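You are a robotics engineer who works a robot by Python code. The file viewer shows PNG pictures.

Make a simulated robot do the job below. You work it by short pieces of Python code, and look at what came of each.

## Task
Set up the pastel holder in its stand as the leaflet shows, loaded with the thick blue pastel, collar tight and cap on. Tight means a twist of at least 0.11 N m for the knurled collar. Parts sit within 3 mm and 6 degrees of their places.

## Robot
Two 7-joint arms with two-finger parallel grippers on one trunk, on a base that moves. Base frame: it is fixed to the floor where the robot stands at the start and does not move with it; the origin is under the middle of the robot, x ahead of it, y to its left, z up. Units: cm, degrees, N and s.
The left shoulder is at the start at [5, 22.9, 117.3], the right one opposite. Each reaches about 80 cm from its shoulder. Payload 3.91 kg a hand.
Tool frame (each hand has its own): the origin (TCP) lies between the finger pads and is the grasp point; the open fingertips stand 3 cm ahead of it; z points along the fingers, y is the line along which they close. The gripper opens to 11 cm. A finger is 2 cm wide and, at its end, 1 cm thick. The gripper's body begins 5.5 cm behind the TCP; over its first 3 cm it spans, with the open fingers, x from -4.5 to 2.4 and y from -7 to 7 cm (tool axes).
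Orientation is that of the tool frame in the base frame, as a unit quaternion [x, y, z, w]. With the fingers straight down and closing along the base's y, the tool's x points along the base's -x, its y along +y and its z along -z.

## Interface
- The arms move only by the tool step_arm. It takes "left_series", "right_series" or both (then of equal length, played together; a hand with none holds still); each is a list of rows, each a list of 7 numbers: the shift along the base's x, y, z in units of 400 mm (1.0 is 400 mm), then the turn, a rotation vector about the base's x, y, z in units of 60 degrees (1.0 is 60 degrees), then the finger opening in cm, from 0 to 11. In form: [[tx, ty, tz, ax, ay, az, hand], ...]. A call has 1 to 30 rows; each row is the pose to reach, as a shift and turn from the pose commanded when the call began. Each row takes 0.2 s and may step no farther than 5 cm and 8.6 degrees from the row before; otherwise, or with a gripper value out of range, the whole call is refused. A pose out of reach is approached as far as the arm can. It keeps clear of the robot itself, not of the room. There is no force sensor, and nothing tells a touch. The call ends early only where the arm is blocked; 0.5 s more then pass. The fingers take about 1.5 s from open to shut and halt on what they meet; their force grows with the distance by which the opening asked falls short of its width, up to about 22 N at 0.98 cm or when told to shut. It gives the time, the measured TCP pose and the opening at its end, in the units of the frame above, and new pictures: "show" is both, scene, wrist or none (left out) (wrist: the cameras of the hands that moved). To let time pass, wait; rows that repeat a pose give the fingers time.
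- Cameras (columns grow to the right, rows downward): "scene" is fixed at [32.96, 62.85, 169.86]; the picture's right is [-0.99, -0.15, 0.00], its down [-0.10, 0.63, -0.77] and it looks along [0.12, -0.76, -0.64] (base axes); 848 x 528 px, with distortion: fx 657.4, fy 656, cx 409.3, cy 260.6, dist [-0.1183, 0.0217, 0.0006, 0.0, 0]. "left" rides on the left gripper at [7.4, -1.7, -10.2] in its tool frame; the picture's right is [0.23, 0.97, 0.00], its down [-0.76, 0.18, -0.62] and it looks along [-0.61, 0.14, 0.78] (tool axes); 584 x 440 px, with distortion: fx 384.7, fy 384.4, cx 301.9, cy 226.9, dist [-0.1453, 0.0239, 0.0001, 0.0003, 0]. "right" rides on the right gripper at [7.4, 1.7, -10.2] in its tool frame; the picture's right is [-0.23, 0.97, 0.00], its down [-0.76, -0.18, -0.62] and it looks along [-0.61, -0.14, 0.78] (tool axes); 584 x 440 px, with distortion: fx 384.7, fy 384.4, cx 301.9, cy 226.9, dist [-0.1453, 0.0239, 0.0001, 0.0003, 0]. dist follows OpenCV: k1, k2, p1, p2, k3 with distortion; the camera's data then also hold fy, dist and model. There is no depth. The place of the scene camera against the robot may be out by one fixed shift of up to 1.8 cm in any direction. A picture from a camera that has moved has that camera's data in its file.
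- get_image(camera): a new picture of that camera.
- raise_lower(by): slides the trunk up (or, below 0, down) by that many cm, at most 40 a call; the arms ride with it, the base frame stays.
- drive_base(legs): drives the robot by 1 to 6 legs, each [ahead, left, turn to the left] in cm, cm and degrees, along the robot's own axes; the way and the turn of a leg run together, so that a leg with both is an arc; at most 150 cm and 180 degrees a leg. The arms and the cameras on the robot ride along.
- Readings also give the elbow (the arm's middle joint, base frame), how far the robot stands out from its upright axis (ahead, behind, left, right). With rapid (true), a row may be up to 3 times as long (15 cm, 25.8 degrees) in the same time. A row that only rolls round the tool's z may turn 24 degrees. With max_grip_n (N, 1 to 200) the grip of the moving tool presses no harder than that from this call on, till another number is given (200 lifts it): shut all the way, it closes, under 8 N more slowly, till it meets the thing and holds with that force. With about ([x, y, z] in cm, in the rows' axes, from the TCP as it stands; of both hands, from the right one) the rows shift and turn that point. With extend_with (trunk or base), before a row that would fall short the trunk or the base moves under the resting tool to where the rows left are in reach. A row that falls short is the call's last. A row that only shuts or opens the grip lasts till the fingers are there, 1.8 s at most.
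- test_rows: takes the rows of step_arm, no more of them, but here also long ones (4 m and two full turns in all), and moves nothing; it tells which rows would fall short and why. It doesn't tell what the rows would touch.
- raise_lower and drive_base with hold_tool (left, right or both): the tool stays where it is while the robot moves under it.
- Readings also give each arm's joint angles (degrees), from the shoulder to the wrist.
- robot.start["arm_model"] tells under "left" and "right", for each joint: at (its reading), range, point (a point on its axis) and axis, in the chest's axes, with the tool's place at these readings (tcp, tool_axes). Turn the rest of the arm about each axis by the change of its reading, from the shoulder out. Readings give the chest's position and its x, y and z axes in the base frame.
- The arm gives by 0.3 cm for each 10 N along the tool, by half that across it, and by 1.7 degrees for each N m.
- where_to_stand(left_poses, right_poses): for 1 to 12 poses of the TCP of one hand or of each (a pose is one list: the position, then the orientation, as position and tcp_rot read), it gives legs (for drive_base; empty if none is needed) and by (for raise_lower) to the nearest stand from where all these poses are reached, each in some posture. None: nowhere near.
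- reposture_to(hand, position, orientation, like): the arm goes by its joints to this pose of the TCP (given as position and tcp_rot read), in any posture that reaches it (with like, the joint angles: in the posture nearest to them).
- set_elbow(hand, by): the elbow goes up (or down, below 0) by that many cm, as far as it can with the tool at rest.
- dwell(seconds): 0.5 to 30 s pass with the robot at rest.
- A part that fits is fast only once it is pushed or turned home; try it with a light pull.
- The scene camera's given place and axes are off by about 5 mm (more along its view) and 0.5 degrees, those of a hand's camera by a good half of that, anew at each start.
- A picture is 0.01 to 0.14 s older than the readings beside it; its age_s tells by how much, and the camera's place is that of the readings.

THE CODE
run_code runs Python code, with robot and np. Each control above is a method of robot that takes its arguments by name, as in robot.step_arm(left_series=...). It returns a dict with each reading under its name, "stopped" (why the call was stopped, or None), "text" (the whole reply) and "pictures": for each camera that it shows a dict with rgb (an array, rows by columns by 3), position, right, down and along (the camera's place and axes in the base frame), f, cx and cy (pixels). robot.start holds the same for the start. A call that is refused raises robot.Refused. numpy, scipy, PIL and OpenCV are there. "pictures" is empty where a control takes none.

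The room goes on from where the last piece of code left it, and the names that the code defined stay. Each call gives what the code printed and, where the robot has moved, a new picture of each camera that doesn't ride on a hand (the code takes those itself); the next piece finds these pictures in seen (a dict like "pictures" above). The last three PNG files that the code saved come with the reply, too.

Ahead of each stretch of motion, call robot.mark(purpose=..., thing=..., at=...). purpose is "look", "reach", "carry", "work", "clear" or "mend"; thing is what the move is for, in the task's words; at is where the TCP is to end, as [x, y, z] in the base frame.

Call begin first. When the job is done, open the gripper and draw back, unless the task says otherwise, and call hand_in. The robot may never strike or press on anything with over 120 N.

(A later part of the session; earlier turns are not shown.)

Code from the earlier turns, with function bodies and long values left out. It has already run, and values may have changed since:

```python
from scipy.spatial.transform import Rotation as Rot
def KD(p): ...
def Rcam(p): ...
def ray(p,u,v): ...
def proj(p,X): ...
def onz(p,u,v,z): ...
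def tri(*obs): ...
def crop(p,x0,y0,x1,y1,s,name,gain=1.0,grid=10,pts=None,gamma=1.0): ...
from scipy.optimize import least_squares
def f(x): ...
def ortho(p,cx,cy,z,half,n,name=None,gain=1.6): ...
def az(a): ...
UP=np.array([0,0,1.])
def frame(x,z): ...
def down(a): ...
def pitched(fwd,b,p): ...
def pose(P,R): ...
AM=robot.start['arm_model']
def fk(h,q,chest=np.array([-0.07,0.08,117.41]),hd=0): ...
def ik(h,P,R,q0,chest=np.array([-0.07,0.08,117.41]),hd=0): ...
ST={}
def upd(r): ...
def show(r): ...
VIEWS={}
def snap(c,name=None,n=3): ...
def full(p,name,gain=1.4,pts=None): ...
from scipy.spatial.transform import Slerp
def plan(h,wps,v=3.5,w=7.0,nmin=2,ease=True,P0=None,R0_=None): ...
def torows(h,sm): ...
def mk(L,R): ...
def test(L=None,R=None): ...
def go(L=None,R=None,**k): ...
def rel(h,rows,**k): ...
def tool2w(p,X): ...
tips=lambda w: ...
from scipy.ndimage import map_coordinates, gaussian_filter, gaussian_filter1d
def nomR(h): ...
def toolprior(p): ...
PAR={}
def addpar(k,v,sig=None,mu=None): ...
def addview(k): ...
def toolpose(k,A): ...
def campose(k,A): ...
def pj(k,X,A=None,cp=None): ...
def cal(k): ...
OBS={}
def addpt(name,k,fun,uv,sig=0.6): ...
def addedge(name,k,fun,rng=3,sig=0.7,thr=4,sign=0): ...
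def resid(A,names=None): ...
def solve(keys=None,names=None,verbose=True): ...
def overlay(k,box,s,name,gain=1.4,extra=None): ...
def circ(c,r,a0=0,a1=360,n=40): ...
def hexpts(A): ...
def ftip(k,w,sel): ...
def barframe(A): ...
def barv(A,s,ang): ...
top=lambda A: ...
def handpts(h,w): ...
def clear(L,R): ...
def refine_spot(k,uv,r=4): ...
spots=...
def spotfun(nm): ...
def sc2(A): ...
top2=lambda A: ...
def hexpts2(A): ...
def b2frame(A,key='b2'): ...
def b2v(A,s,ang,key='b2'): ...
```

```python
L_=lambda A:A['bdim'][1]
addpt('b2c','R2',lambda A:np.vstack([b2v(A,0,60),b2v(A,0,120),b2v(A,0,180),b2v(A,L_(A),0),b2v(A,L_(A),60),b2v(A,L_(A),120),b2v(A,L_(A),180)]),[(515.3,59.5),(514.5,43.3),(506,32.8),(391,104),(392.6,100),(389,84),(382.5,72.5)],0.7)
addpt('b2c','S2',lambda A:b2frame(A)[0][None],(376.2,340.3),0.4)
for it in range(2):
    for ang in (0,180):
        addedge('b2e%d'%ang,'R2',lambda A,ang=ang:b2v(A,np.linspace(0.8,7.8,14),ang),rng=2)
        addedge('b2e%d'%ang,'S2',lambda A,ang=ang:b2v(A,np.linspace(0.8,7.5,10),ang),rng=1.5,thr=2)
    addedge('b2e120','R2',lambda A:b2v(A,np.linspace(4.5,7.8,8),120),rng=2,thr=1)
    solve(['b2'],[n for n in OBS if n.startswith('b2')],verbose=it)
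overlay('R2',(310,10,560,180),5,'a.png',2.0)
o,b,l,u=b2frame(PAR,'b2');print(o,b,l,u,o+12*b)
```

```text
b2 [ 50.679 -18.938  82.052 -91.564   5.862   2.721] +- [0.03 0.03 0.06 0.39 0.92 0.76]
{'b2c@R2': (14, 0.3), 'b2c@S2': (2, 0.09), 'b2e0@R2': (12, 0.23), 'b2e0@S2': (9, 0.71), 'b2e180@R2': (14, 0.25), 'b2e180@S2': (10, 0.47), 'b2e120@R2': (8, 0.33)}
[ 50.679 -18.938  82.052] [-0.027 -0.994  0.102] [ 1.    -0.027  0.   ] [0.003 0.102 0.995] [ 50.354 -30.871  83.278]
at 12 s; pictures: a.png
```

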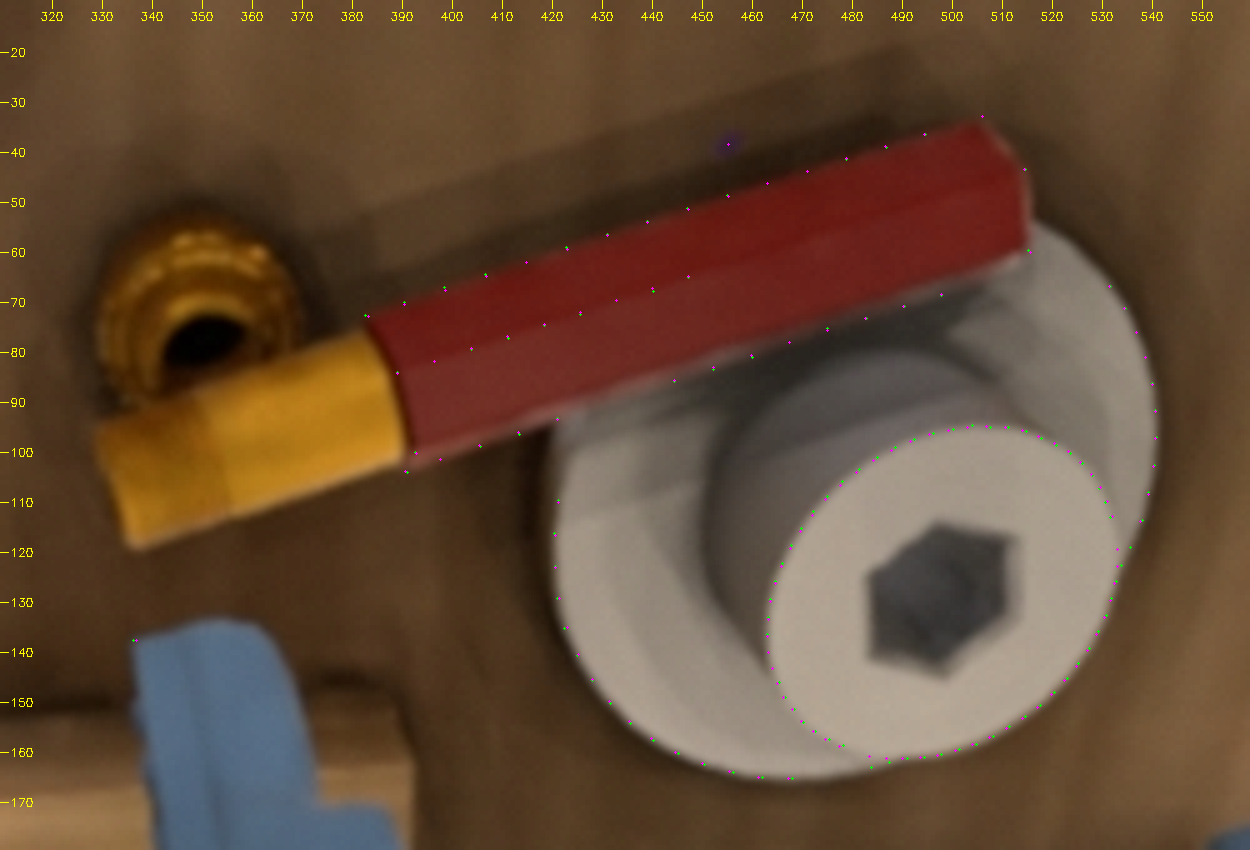

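```python
def grasp2(s=6.8,d=1.4,p=10):
    o,b,l,u=b2frame(PAR,'b2');a=np.radians(120+PAR['b2'][5]);fwd=-(np.cos(a)*l+np.sin(a)*u)
    R=pitched(fwd,b,p);return o+s*b-(3-d)*R.apply([0,0,1]),R
Pg,Rg=grasp2();print(Pg,Rg.as_matrix().T)
for w in (2.8,3.2):
    print(w,(Pg+Rg.apply([[sx,sy*(w/2+t),3] for sy in(-1,1) for sx in (-1,1) for t in (0,1)])).round(1).tolist())
ST['left']['P'],ST['left']['R']=toolpose('L5',PAR);ST['right']['P'],ST['right']['R']=toolpose('R2',PAR)
Ppre=Pg-4.5*Rg.apply([0,0,1])
sl=Slerp([0,1],Rot.concatenate([ST['left']['R'],Rg]))
Ls=plan('left',[(np.array([51,-21.5,92.]),sl(0.55),2.5),(Ppre,Rg,3.2)],v=2.5,w=7)
Rs=plan('right',[(np.array([51,-44,100.]),down(172),3.0)],v=2.0)
print(len(Ls),len(Rs),clear(Ls,Rs));test(Ls,Rs)
ch=np.array([2.55,-4.93,117.35]);hd=-17.1
q=np.array(ST['left']['q'])
for P,R,W in Ls[::3]+[(Pg,Rg,0)]:
    q,e=ik('left',P,R,q,ch,hd);print(q.round(),round(e,2))
Ri=pitched(az(-63.2),UP,10);Pi=sc2(PAR)+[0,0,1+6.8]-1.6*Ri.apply([0,0,1])
sl2=Slerp([0,1],Rot.concatenate([Rg,Ri]))
for t in np.linspace(0,1,8):
    q,e=ik('left',Pg+(Pi-Pg)*t+[0,0,4*np.sin(np.pi*t)],sl2(t),q,ch,hd);print(q.round(),round(e,2))
q,e=ik('left',Pi-[0,0,4.2],Ri,q,ch,hd);print(q.round(),round(e,2),fk('left',q,ch,hd)[2][3])
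```

```text
[ 49.639 -25.818  84.094] [[ 0.067 -0.997 -0.045]
 [-0.843 -0.032 -0.538]
 [ 0.535  0.074 -0.842]]
2.8 [[52.4, -24.6, 82.4], [53.2, -24.5, 82.9], [52.5, -26.5, 82.3], [53.3, -26.5, 82.8], [50.0, -24.6, 80.9], [49.2, -24.7, 80.3], [50.1, -26.6, 80.8], [49.3, -26.7, 80.2]]
3.2 [[52.5, -24.5, 82.5], [53.4, -24.5, 83.0], [52.7, -26.5, 82.4], [53.5, -26.5, 82.9], [49.8, -24.7, 80.8], [49.0, -24.7, 80.2], [50.0, -26.6, 80.7], [49.1, -26.7, 80.1]]
15 8 [ 9.5 10.5 11.7 13.1 14.5 14.7 14.4 13.2 11.4  9.8  8.5  7.7  7.5  7.5
  7.1]
every row is in reach
[ 46.  33. -60.  82. -54.  37. -78.] 0.0
[ 52.  34. -66.  94. -99.  35. -32.] 0.0
[  57.   28.  -69.  100. -128.   55.   -6.] 0.0
[  63.   17.  -76.   97. -139.   76.    5.] 0.0
[  67.    2.  -84.   85. -144.   92.   10.] 0.0
[  65.   -6.  -90.   69. -147.   90.    7.] 0.0
[  65.   -6.  -90.   69. -147.   90.    7.] 0.0
[  64.    4.  -85.   82. -148.   86.   12.] 0.0
[  63.   12.  -80.   92. -149.   79.   15.] 0.0
[  60.   19.  -76.   99. -151.   70.   18.] 0.0
[  56.   25.  -72.  103. -153.   58.   21.] 0.0
[  50.   29.  -68.  104. -156.   45.   24.] 0.0
[  42.   32.  -63.  103. -159.   30.   26.] 0.0
[  35.   32.  -58.   99. -161.   14.   27.] 0.0
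[  31.   30.  -58.   93. -162.    8.   24.] 0.0 [32.787 24.192 94.138]
at 12 s; pictures: scene
```

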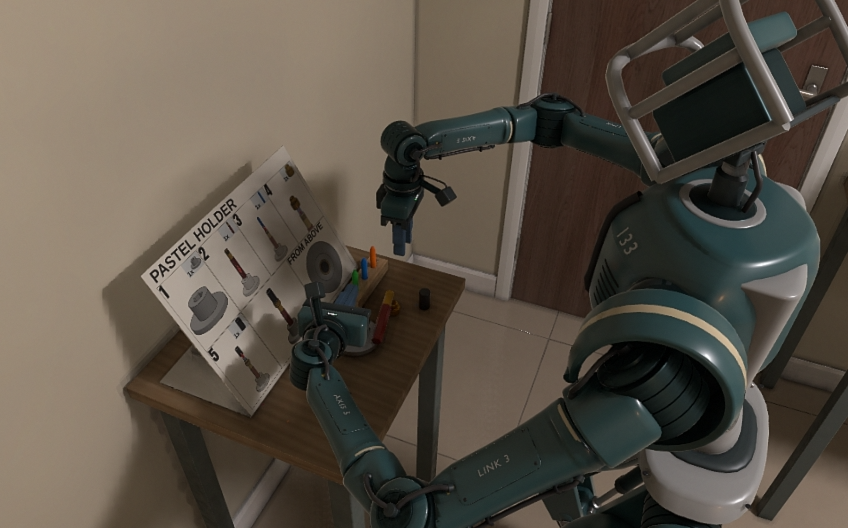

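```python
robot.mark(purpose='mend',thing='pastel holder barrel',at=list(map(float,Pg)))
r=go(Ls,Rs);print(r['left_elbow'],r['right_elbow'])
snap('left','L6');addview('L6');snap('right','R3');addview('R3')
full(VIEWS['L6'],'a.png',pts=pj('L6',np.vstack([b2v(PAR,np.linspace(0,8.28,12),a) for a in (60,120,180)]+[top2(PAR)])));full(VIEWS['R3'],'b.png')
```

```text
t 15.9 stopped None
left [ 47.12 -26.15  87.93] x [ 0.067 -0.997 -0.047] z [ 0.537  0.075 -0.84 ] w 3.11 [82.0, -7.5, -106.1, 75.8, -125.0, 86.7, 20.6]
right [ 50.88 -44.04  99.99] x [-0.99   0.14   0.004] z [-0.004  0.    -1.   ] w 2.96 [85.9, 33.0, -79.3, 67.9, -96.3, 96.7, -154.7]
[41.02, 0.9, 112.7] [22.1, -51.09, 115.57]
at 16 s; pictures: scene, a.png, b.png
```

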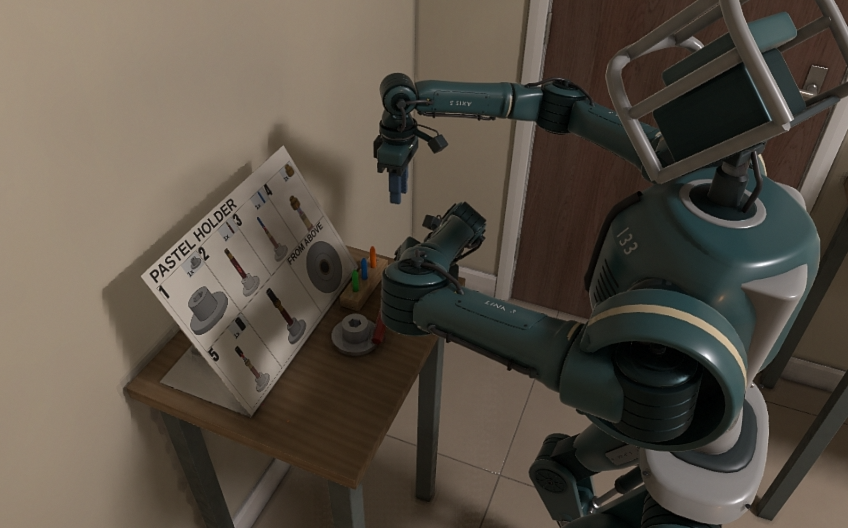

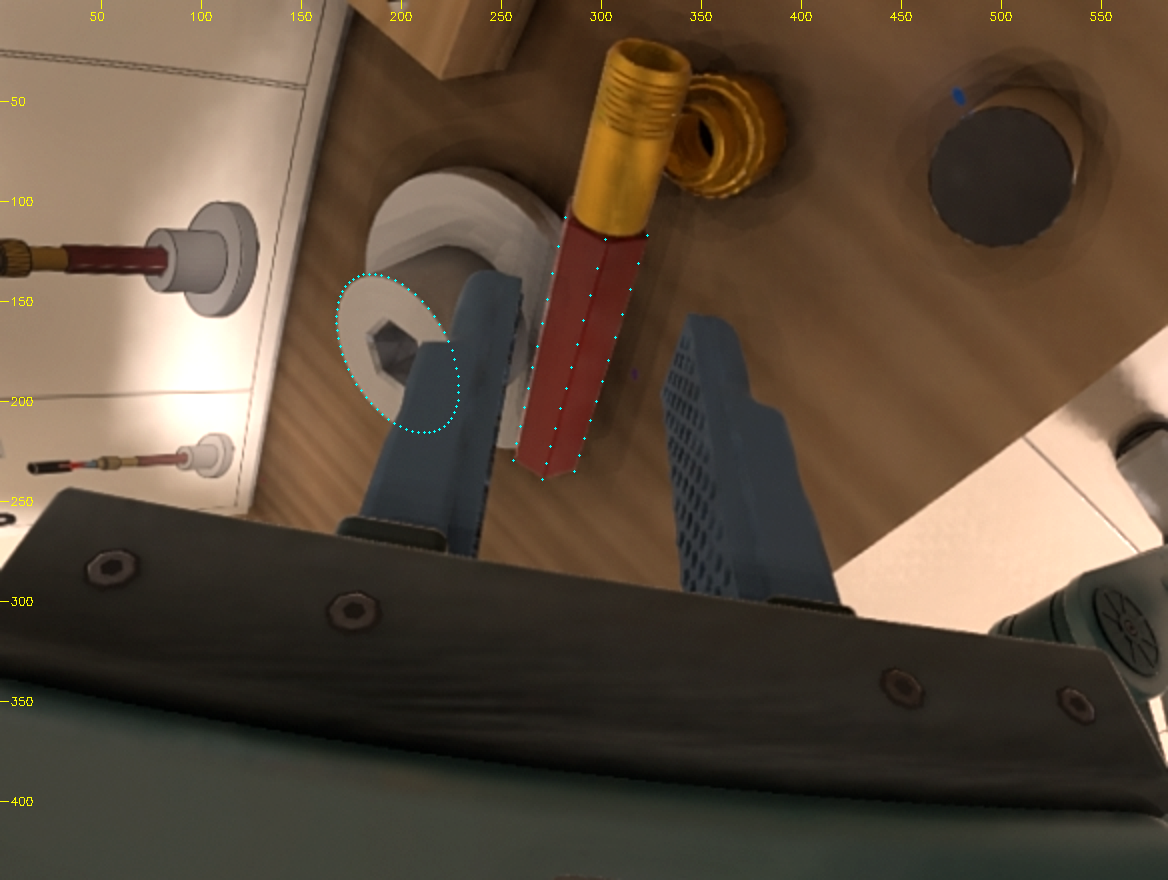

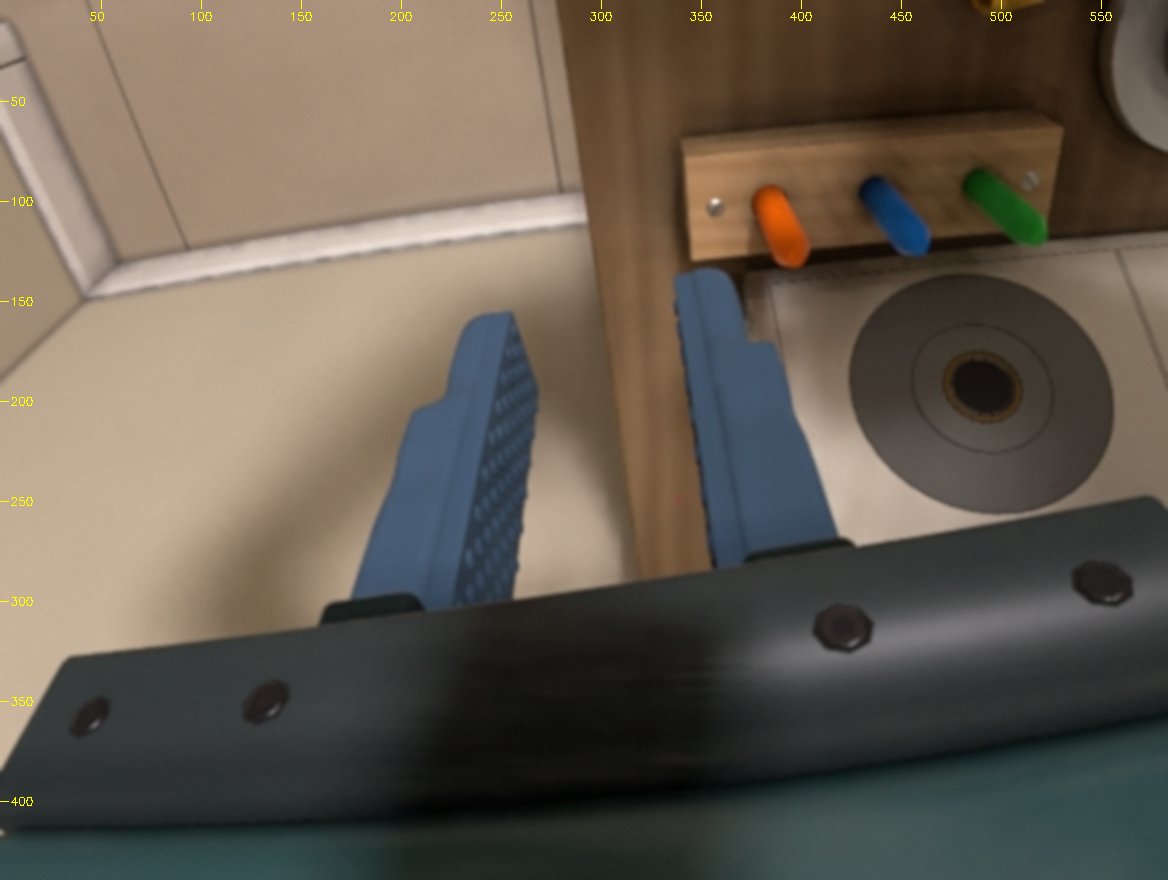

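```python
addpt('bl','L6',spotfun('bl'),refine_spot('L6',(478.7,47.7),6),0.4);addpt('purple','L6',spotfun('purple'),refine_spot('L6',(316.7,187)),0.4)
addedge('top2','L6',lambda A:circ(sc2(A),A['sdim'][0],-90,60,25),rng=3)
addpt('screw','R3',lambda A:A['screw'][None],(515,90),0.7)
for ang in (60,120,180): addedge('b2e%d'%ang,'L6',lambda A,ang=ang:b2v(A,np.linspace(0.5,7.8,14),ang),rng=2.5,thr=2)
addpt('b2c','L6',lambda A:np.vstack([b2v(A,0,120),b2v(A,L_(A),120)]),[(270.7,238.5),(301.8,119)],1.0)
solve(verbose=False);print(PAR['b2'],PAR['he_left'],PAR['ztab'],{k:round(float(np.sqrt(np.mean(v**2))*OBS[k][4]),2) for k,v in resid(PAR).items() if 'L6' in k})
Pg,Rg=grasp2();print(Pg)
ST['left']['P'],ST['left']['R']=toolpose('L6',PAR)
r=go(L=plan('left',[(Pg,Rg,2.9)],v=1.5))
snap('left','L7');addview('L7')
crop(VIEWS['L7'],180,20,440,300,4,'a.png',1.6,pts=pj('L7',np.vstack([b2v(PAR,np.linspace(0,8.28,12),a) for a in (60,120,180)])))
TP,TR=toolpose('L7',PAR);o,b,l,u=b2frame(PAR,'b2');print(TR.inv().apply(o+6.8*b-TP),TR.inv().apply(b))
```

```text
[ 50.691 -18.903  81.974 -91.414   5.364   1.649] [ 0.291  0.133 -0.294 -0.029 -0.161  0.125] [79.916] {'bl@L6': 0.02, 'purple@L6': 0.09, 'top2@L6': 0.11, 'b2e60@L6': 0.61, 'b2e120@L6': 0.77, 'b2e180@L6': 0.19, 'b2c@L6': 0.87}
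[ 49.694 -25.802  83.971]
t 17.2 stopped None
left [ 49.77 -25.79  84.07] x [ 0.063 -0.996 -0.056] z [ 0.516  0.08  -0.853] w 2.94 [78.1, -7.7, -108.2, 67.7, -126.0, 80.5, 16.0]
right [ 50.87 -44.06  99.99] x [-0.99   0.14   0.004] z [-0.004  0.    -1.   ] w 2.96 [85.9, 33.0, -79.3, 67.9, -96.3, 96.7, -154.7]
[-0.05   0.094  1.599] [ 0.985 -0.002 -0.173]
at 17 s; pictures: scene, a.png
```

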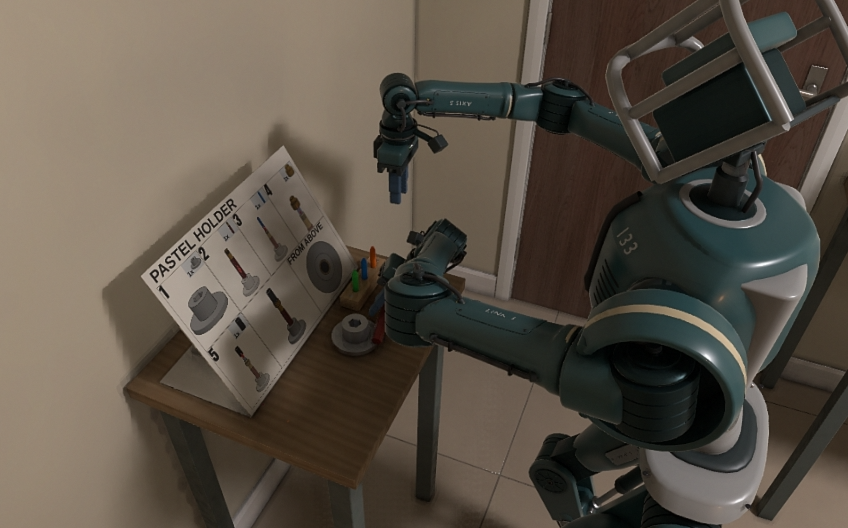

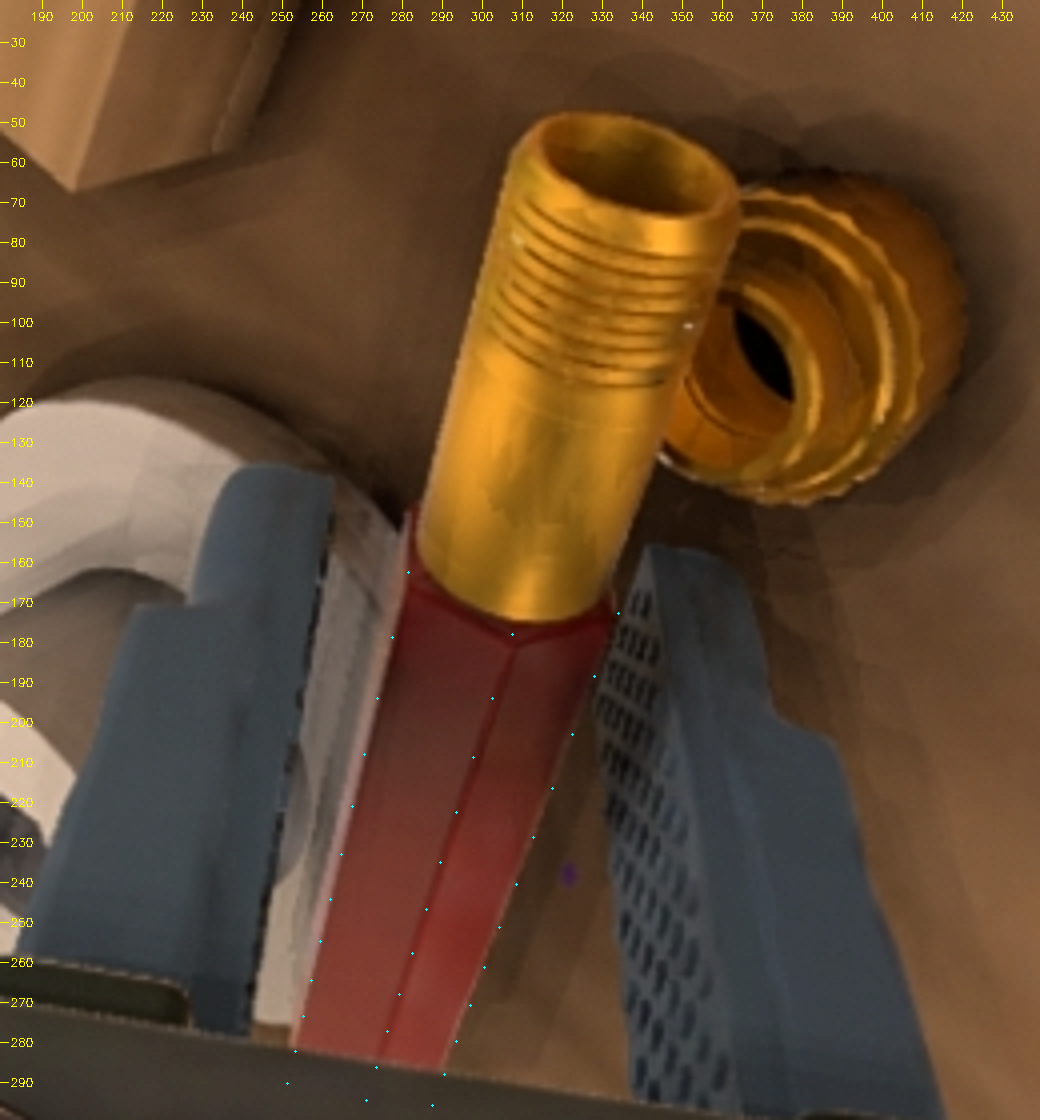

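```python
r=rel('left',[[0,0,0,0,0,0,2.1],[0,0,0,0,0,0,0]])
snap('left','L8');addview('L8')
crop(VIEWS['L8'],180,20,440,300,4,'a.png',1.6)
TP,TR=toolpose('L8',PAR);o,b,l,u=b2frame(PAR,'b2')
bot_t=TR.inv().apply(o-TP);bot_t[1]=0;print(bot_t)
Ri=pitched(az(-63.2),UP,10);Pi=sc2(PAR)+[0,0,1.0]-Ri.apply(bot_t);print(Pi)
ST['left']['P'],ST['left']['R']=TP,TR;ST['right']['P'],ST['right']['R']=toolpose('R3',PAR)
sl=Slerp([0,1],Rot.concatenate([TR,Ri]))
Ls=plan('left',[(TP+[-0.5,0,3.0],sl(0.02),0),(TP+[-0.3,2.0,8.0],sl(0.3),0),(Pi+[-1.5,-1,2.0],sl(0.8),0),(Pi,Ri,0)],v=2.2,w=6.0)
print(np.array([P+R.apply(bot_t) for P,R,W in Ls]).round(1))
Rs=plan('right',[(np.array([49.5,-32,96.]),down(172),3.0)],v=1.6)
Rs=[(ST['right']['P'],ST['right']['R'],3.0)]*(len(Ls)-len(Rs))+Rs
print(len(Ls),len(Rs),clear(Ls,Rs));test(Ls,Rs)
test(Ls+[(Pi-[0,0,z],Ri,0) for z in (1,2,3,4,4.5)])
```

```text
t 18.2 stopped None
left [ 49.76 -25.78  84.06] x [ 0.063 -0.996 -0.056] z [ 0.516  0.08  -0.853] w 1.67 [78.1, -7.7, -108.2, 67.7, -126.0, 80.5, 16.0]
right [ 50.87 -44.06  99.99] x [-0.99   0.14   0.004] z [-0.004  0.    -1.   ] w 2.96 [85.9, 33.0, -79.3, 67.9, -96.3, 96.7, -154.7]
[-6.744  0.     2.765]
[ 54.349 -19.414  92.226]
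[[ 50.5 -18.9  83.1]
 [ 50.3 -19.   84.9]
 [ 50.3 -19.   85.8]
 [ 50.3 -18.8  86.5]
 [ 50.4 -18.6  87. ]
 [ 50.5 -18.4  87.2]
 [ 50.6 -18.5  87.2]
 [ 50.9 -18.5  87.2]
 [ 51.4 -18.6  87.2]
 [ 51.9 -18.8  87.2]
 [ 52.4 -19.   87.1]
 [ 53.  -19.2  87.1]
 [ 53.5 -19.5  87.1]
 [ 53.9 -19.9  86.9]
 [ 54.4 -20.3  86.2]
 [ 54.9 -20.6  85.4]
 [ 55.  -20.8  85.1]]
17 17 [ 5.9  6.   6.7  6.4  7.1  8.3  9.7 10.6 10.9 11.2 11.6 10.9  9.8  8.9
  8.1  7.5  7.3]
every row is in reach
every row is in reach
at 18 s; pictures: scene, a.png
```

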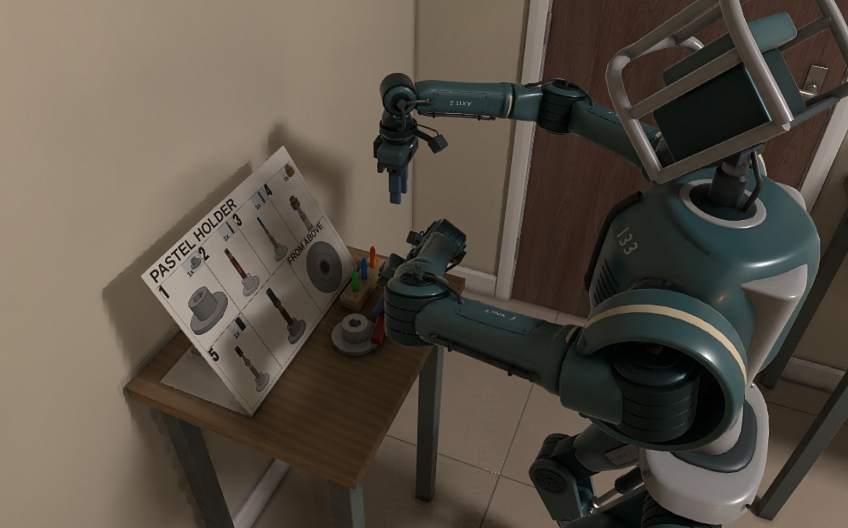

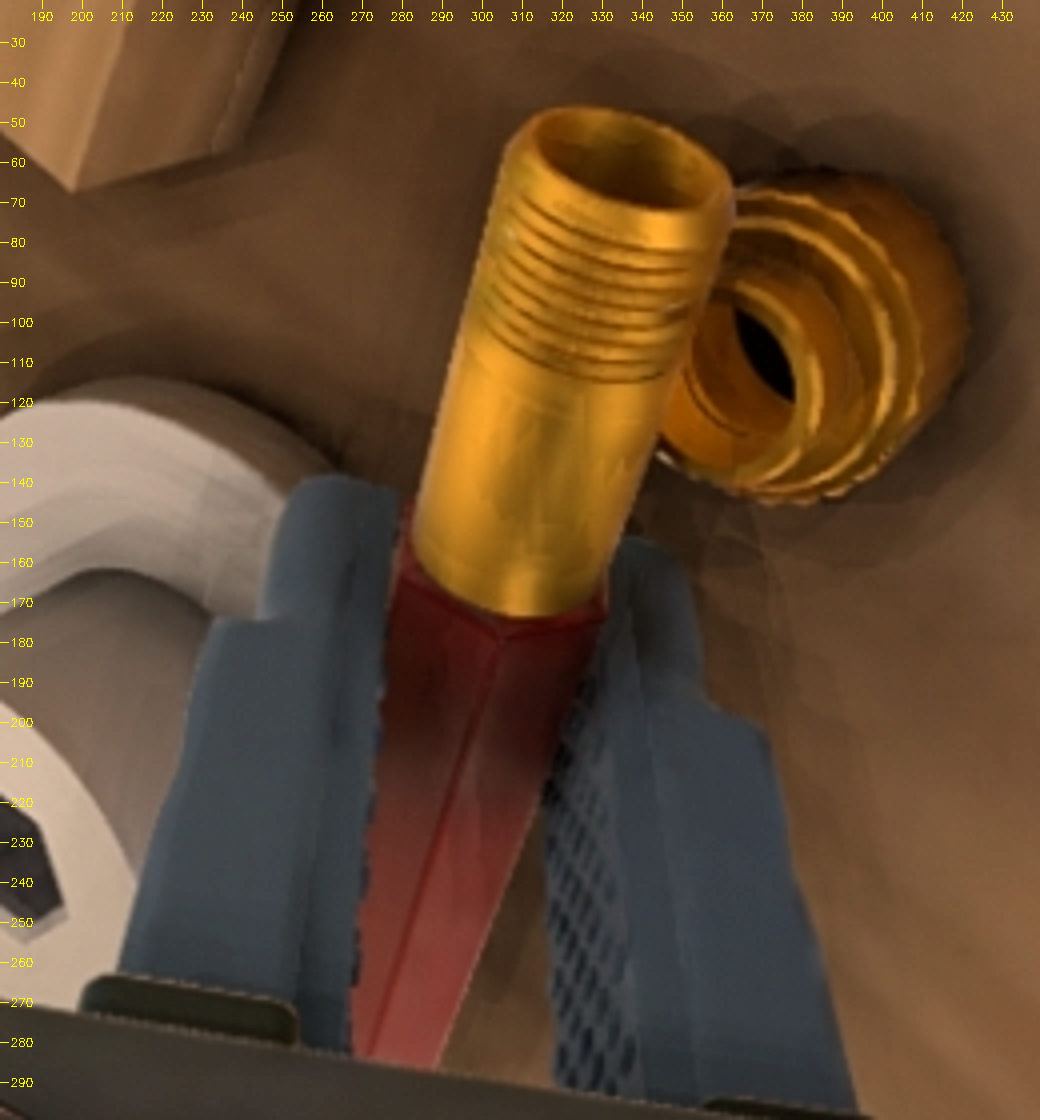

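```python
robot.mark(purpose='carry',thing='pastel holder barrel',at=[54.35,-19.4,88.1])
r=go(Ls,Rs);print(r['left_elbow'],r['right_elbow'])
snap('left','L9');addview('L9');snap('right','R4');addview('R4');snap('scene','S3')
full(VIEWS['L9'],'a.png',pts=pj('L9',top2(PAR)));full(VIEWS['R4'],'b.png',pts=pj('R4',top2(PAR)))
```

```text
t 22.1 stopped None
left [ 54.48 -19.33  92.14] x [ 0.082 -0.159  0.984] z [ 0.447 -0.877 -0.179] w 1.67 [35.9, 32.8, -59.5, 99.2, -165.0, 14.1, 32.3]
right [ 49.51 -32.06  95.99] x [-0.99   0.14   0.002] z [-0.002  0.    -1.   ] w 2.96 [81.5, 26.0, -81.2, 79.9, -98.3, 93.6, -135.9]
[34.33, 25.23, 96.3] [24.05, -48.1, 113.36]
at 22 s; pictures: scene, a.png, b.png
```

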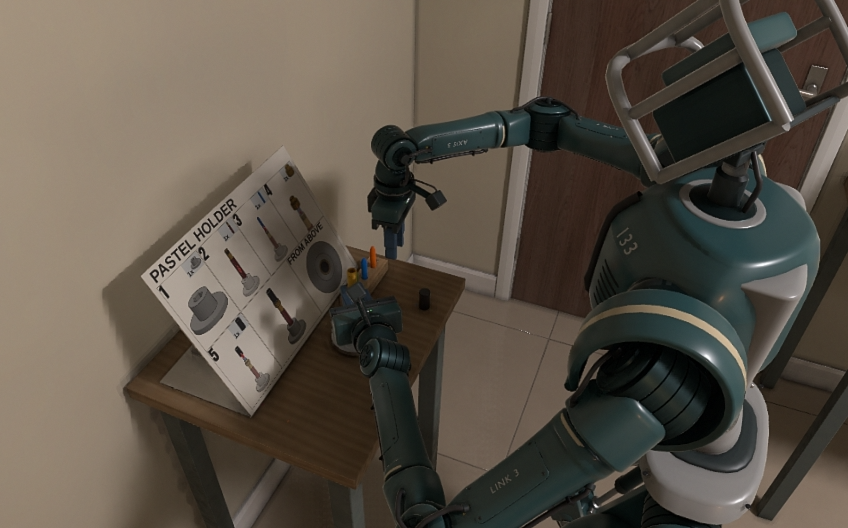

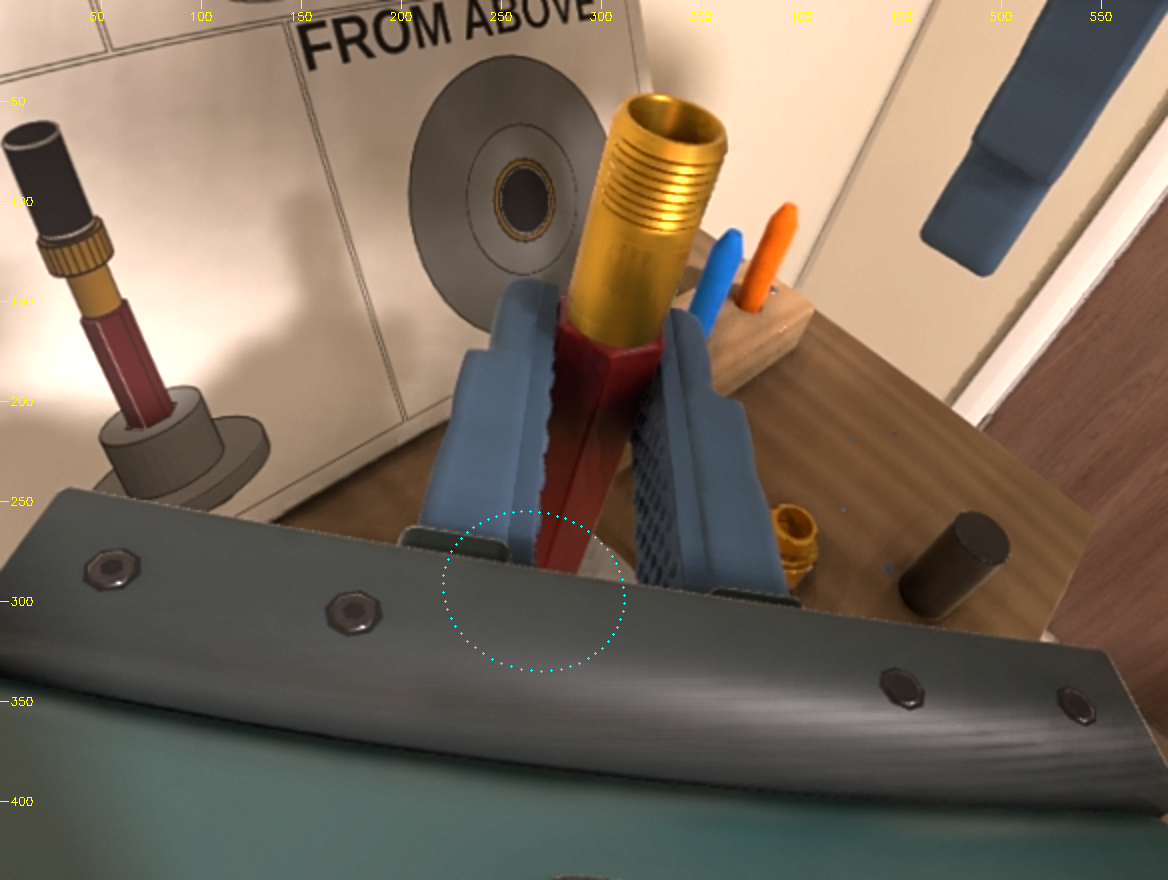

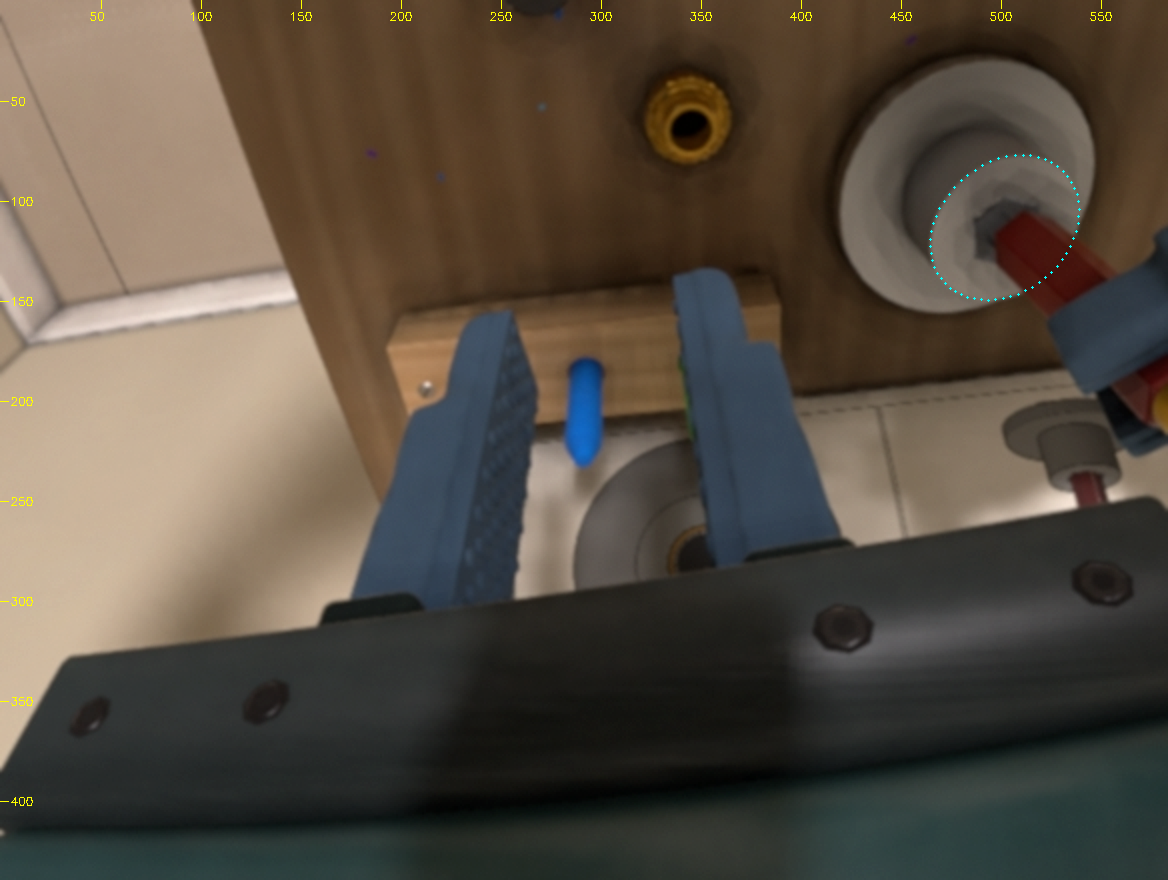

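```python
def addspots(k,names,r=4,sig=0.4):
    for nm in names:
        uv=pj(k,spotfun(nm)(PAR))[0];q=refine_spot(k,uv,r);print(nm,(q-uv).round(1),end='; ');addpt(nm,k,spotfun(nm),q,sig)
    print()
addspots('R4',['purple','grey','purple2','bg']);addspots('L9',['grey','purple2','bg','bl'])
addedge('top2','R4',lambda A:circ(sc2(A),A['sdim'][0],-130,-10,25),rng=3)
addedge('top2b','R4',lambda A:circ(sc2(A),A['sdim'][0],90,230,25),rng=3)
addedge('fl2','R4',lambda A:circ([*A['stand2'],A['sdim'][2]],A['sdim'][1],70,340,50),rng=3)
# barrel held in the left hand: pose in the tool frame (bottom centre, rotation from nominal)
addpar('bh',[-6.744,0,2.765,0,0,0],[.5,.1,.5,3,3,3])
def bhframe(A,k,key='bh'):
    P,R=toolpose(k,A);v=A[key];Q=R*Rot.from_rotvec(np.radians(v[3:]))
    c,s=np.cos(np.radians(10)),np.sin(np.radians(10))
    return P+R.apply(v[:3]),Q.apply([c,0,-s]),Q.apply([-s,0,-c]),Q.apply([0,-1,0])   # bottom, axis, toward hand, side
def bhv(A,k,s,ang,r=None,key='bh'):
    o,b,e1,e2=bhframe(A,k,key);r=A['bdim'][0]/np.sqrt(3) if r is None else r;a=np.radians(np.atleast_1d(ang))
    return o+np.outer(np.atleast_1d(s),b)+r*(np.outer(np.cos(a),e1)+np.outer(np.sin(a),e2))
solve(verbose=False)
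ex=np.vstack([bhv(PAR,'L9',np.linspace(0,8.28,10),a) for a in range(0,360,60)]+[bhv(PAR,'L9',12,np.arange(0,360,15),0.7)])
for a in range(0,360,60): print(a,pj('R4',bhv(PAR,'L9',[0,8.28],a)).ravel(),pj('L9',bhv(PAR,'L9',[8.28],a)).ravel())
crop(VIEWS['R4'],460,70,584,230,8,'a.png',2.2,pts=pj('R4',np.vstack([ex,hexpts2(PAR)])))
crop(VIEWS['L9'],250,35,380,295,5,'b.png',1.5,pts=pj('L9',ex))
```

```text
purple [-0.  -0.3]; grey [-0.5  0. ]; purple2 [-0.6  0.1]; bg [-0.7  0.1]; 
grey [-1.3 -1.3]; purple2 [-0.9 -1.1]; bg [-1.1 -1.1]; bl [-1.4 -1.6]; 
0 [524.832 108.537 608.11  183.894] [304.975 177.661]
60 [524.71  124.353 604.324 203.058] [278.932 162.022]
120 [510.368 135.532 583.766 216.857] [281.347 143.225]
180 [495.813 131.562 566.059 212.674] [306.912 139.709]
240 [495.261 115.918 568.592 193.789] [331.144 153.611]
300 [509.942 104.054 590.111 178.757] [331.567 172.66 ]
at 22 s; pictures: a.png, b.png
```

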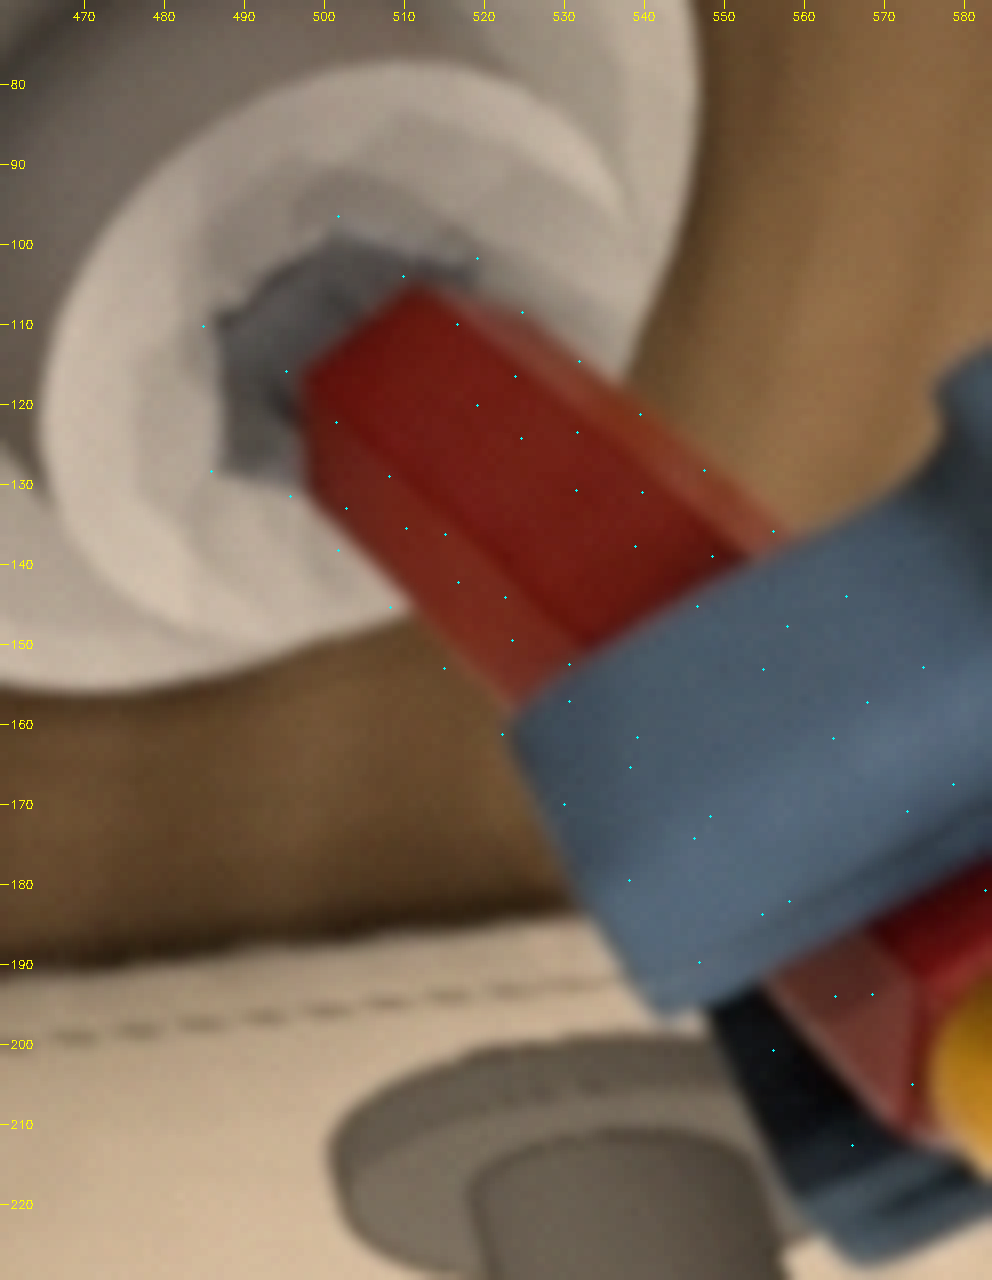

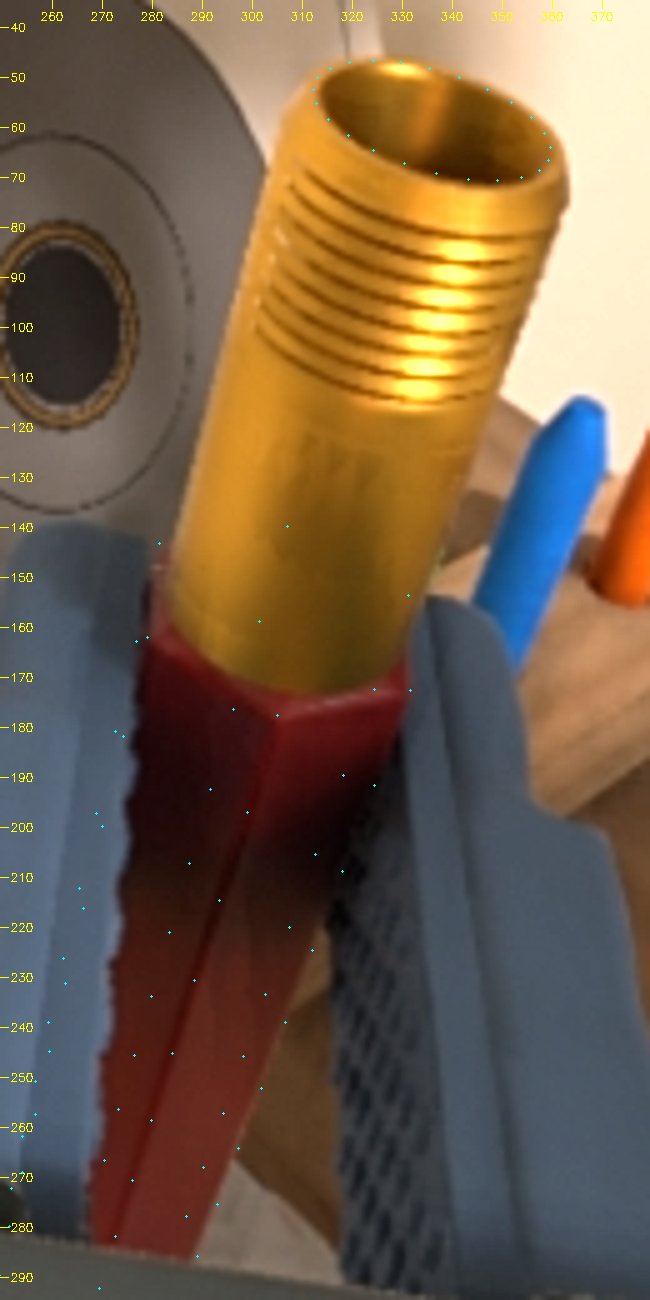

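```python
def sil(A,k,c0,b,r,s,side):
    o,_=campose(k,A);v=o-c0;v=v-b*(v@b);D=np.linalg.norm(v);v/=D;n=np.cross(b,v);q=r/D
    return c0+np.outer(s,b)+r*(q*v+side*np.sqrt(1-q*q)*n)
K='L9'
addpt('bhc','R4',lambda A:np.vstack([bhv(A,'L9',0,[180,240,300]),bhv(A,'L9',L_(A),[240,180])]),[(497.3,131),(496.8,117),(511.5,105),(573.5,192),(572,212)],1.0)
addpt('bhc','L9',lambda A:bhv(A,'L9',L_(A),[0,60,300]),[(304.7,178),(279.8,162.5),(331.3,172.7)],0.8)
addpar('brass',[0.83,12.0,0.68])   # outer radius, length, mouth radius
solve(verbose=False)
for it in range(2):
    for ang in (180,240,300,0): addedge('bhe%d'%ang,'R4',lambda A,ang=ang:bhv(A,'L9',np.linspace(0.6,3.0,8),ang),rng=1.5,thr=1.5)
    addedge('bhe300','L9',lambda A:bhv(A,'L9',np.linspace(1.5,5,10),300),rng=2,thr=2)
    for sd in (-1,1):
        addedge('brs%d'%sd,'L9',lambda A,sd=sd:sil(A,'L9',*bhframe(A,'L9')[:2],A['brass'][0],np.linspace(8.7,10.2,10),sd),rng=3)
        addedge('brs%d'%sd,'S3',lambda A,sd=sd:sil(A,'S3',*bhframe(A,'L9')[:2],A['brass'][0],np.linspace(9.5,11.5,4),sd),rng=1.5)
    addedge('mouth','L9',lambda A:bhv(A,'L9',A['brass'][1],np.linspace(-80,80,16),A['brass'][2]),rng=2.5)
    solve(verbose=False)
print({k:(len(v),round(float(np.sqrt(np.mean(v**2))*OBS[k][4]),2)) for k,v in resid(PAR).items() if k.endswith(('L9','R4','S3'))})
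for k in ('bh','brass','bdim','stand2','v_L9','v_R4','he_left','he_right'): print(k,PAR[k])
o,b,e1,e2=bhframe(PAR,'L9');print('bottom-socket',o-sc2(PAR),'axis',b,'vertex az',np.degrees(np.arctan2(e1[1],e1[0]))-120,'socket',PAR['hex'][1])
overlay('R4',(460,70,584,230),8,'a.png',2.2)
# elbow options
q=np.array(ST['left']['q']);TP,TR=toolpose('L9',PAR)
def ik_el(h,P,R,q0,ez):
    rg=np.array(AM[h]['range'])
    def f(q):
        p,r,pts=fk(h,q,ch,hd);return np.r_[p-P,(r*R.inv()).as_rotvec()*30,(pts[3][2]-ez)*0.3]
    s=least_squares(f,q0);return s.x,np.linalg.norm(s.fun)
for dz in (0,-4.2):
    q=np.array(ST['left']['q'])
    for ez in (96.3,95,94,93,92,91,90):
        q,e=ik_el('left',TP+[0,0,dz],TR,q,ez);print(dz,ez,q.round(),round(e,2),fk('left',q,ch,hd)[2][3].round(1))
```

```text
{'purple@R4': (2, 0.11), 'grey@R4': (2, 0.04), 'purple2@R4': (2, 0.03), 'bg@R4': (2, 0.11), 'grey@L9': (2, 0.11), 'purple2@L9': (2, 0.11), 'bg@L9': (2, 0.09), 'bl@L9': (2, 0.17), 'top2@R4': (23, 0.54), 'top2b@R4': (22, 0.17), 'fl2@R4': (50, 0.2), 'bhc@R4': (10, 0.59), 'bhc@L9': (6, 0.56), 'bhe180@R4': (7, 1.02), 'bhe240@R4': (8, 0.6), 'bhe300@R4': (8, 0.5), 'bhe0@R4': (8, 0.43), 'bhe300@L9': (10, 0.71), 'brs-1@L9': (10, 0.07), 'brs-1@S3': (4, 0.41), 'brs1@L9': (9, 0.63), 'brs1@S3': (4, 0.71), 'mouth@L9': (16, 0.14)}
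bh [-6.651 -0.051  2.722 -0.164  0.907  0.276]
brass [ 0.852 11.957  0.663]
bdim [ 1.825  8.296 12.     0.76 ]
stand2 [ 55.069 -20.799]
v_L9 [-0.071  0.035 -0.006 -0.011  0.033 -0.027]
v_R4 [ 0.019  0.012 -0.034 -0.001 -0.002 -0.006]
he_left [ 0.3    0.123 -0.328 -0.04  -0.162  0.087]
he_right [-0.048  0.051  0.081  0.231  0.045 -0.257]
bottom-socket [-0.012  0.167  1.004] axis [-0.008  0.008  1.   ] vertex az -3.169295835296225 socket -3.2332610266836928
0 96.3 [  37.   33.  -61.   99. -168.   14.   36.] 0.0 [34.7 25.3 96.3]
0 95 [  33.   31.  -56.   99. -157.   15.   22.] 0.0 [33.5 24.8 95. ]
0 94 [  30.   29.  -52.   99. -150.   16.   12.] 0.0 [32.6 24.3 94. ]
0 93 [  28.   27.  -48.   99. -144.   18.    3.] 0.0 [31.5 23.7 93. ]
0 92 [  25.   25.  -44.   99. -139.   20.   -5.] 0.0 [30.4 22.9 92. ]
0 91 [  22.   22.  -39.   99. -135.   23.  -13.] 0.0 [29.2 21.9 91. ]
0 90 [  20.   19.  -35.   99. -132.   26.  -20.] 0.0 [27.8 20.8 90. ]
-4.2 96.3 [  38.   33.  -67.   93. -200.    9.   68.] 0.0 [34.9 24.9 96.3]
-4.2 95 [  34.   31.  -61.   93. -178.    8.   43.] 0.0 [33.6 24.6 95. ]
-4.2 94 [  31.   29.  -57.   93. -161.    9.   22.] 0.0 [32.6 24.2 94. ]
-4.2 93 [  28.   28.  -53.   93. -147.   10.    5.] 0.0 [31.5 23.7 93. ]
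-4.2 92 [  25.   26.  -48.   93. -136.   12.   -9.] 0.0 [30.3 23.1 92. ]
-4.2 91 [  22.   23.  -44.   93. -129.   15.  -19.] 0.0 [29.1 22.3 91. ]
-4.2 90 [  19.   20.  -39.   93. -125.   18.  -28.] 0.0 [27.6 21.2 90. ]
at 22 s; pictures: a.png
```

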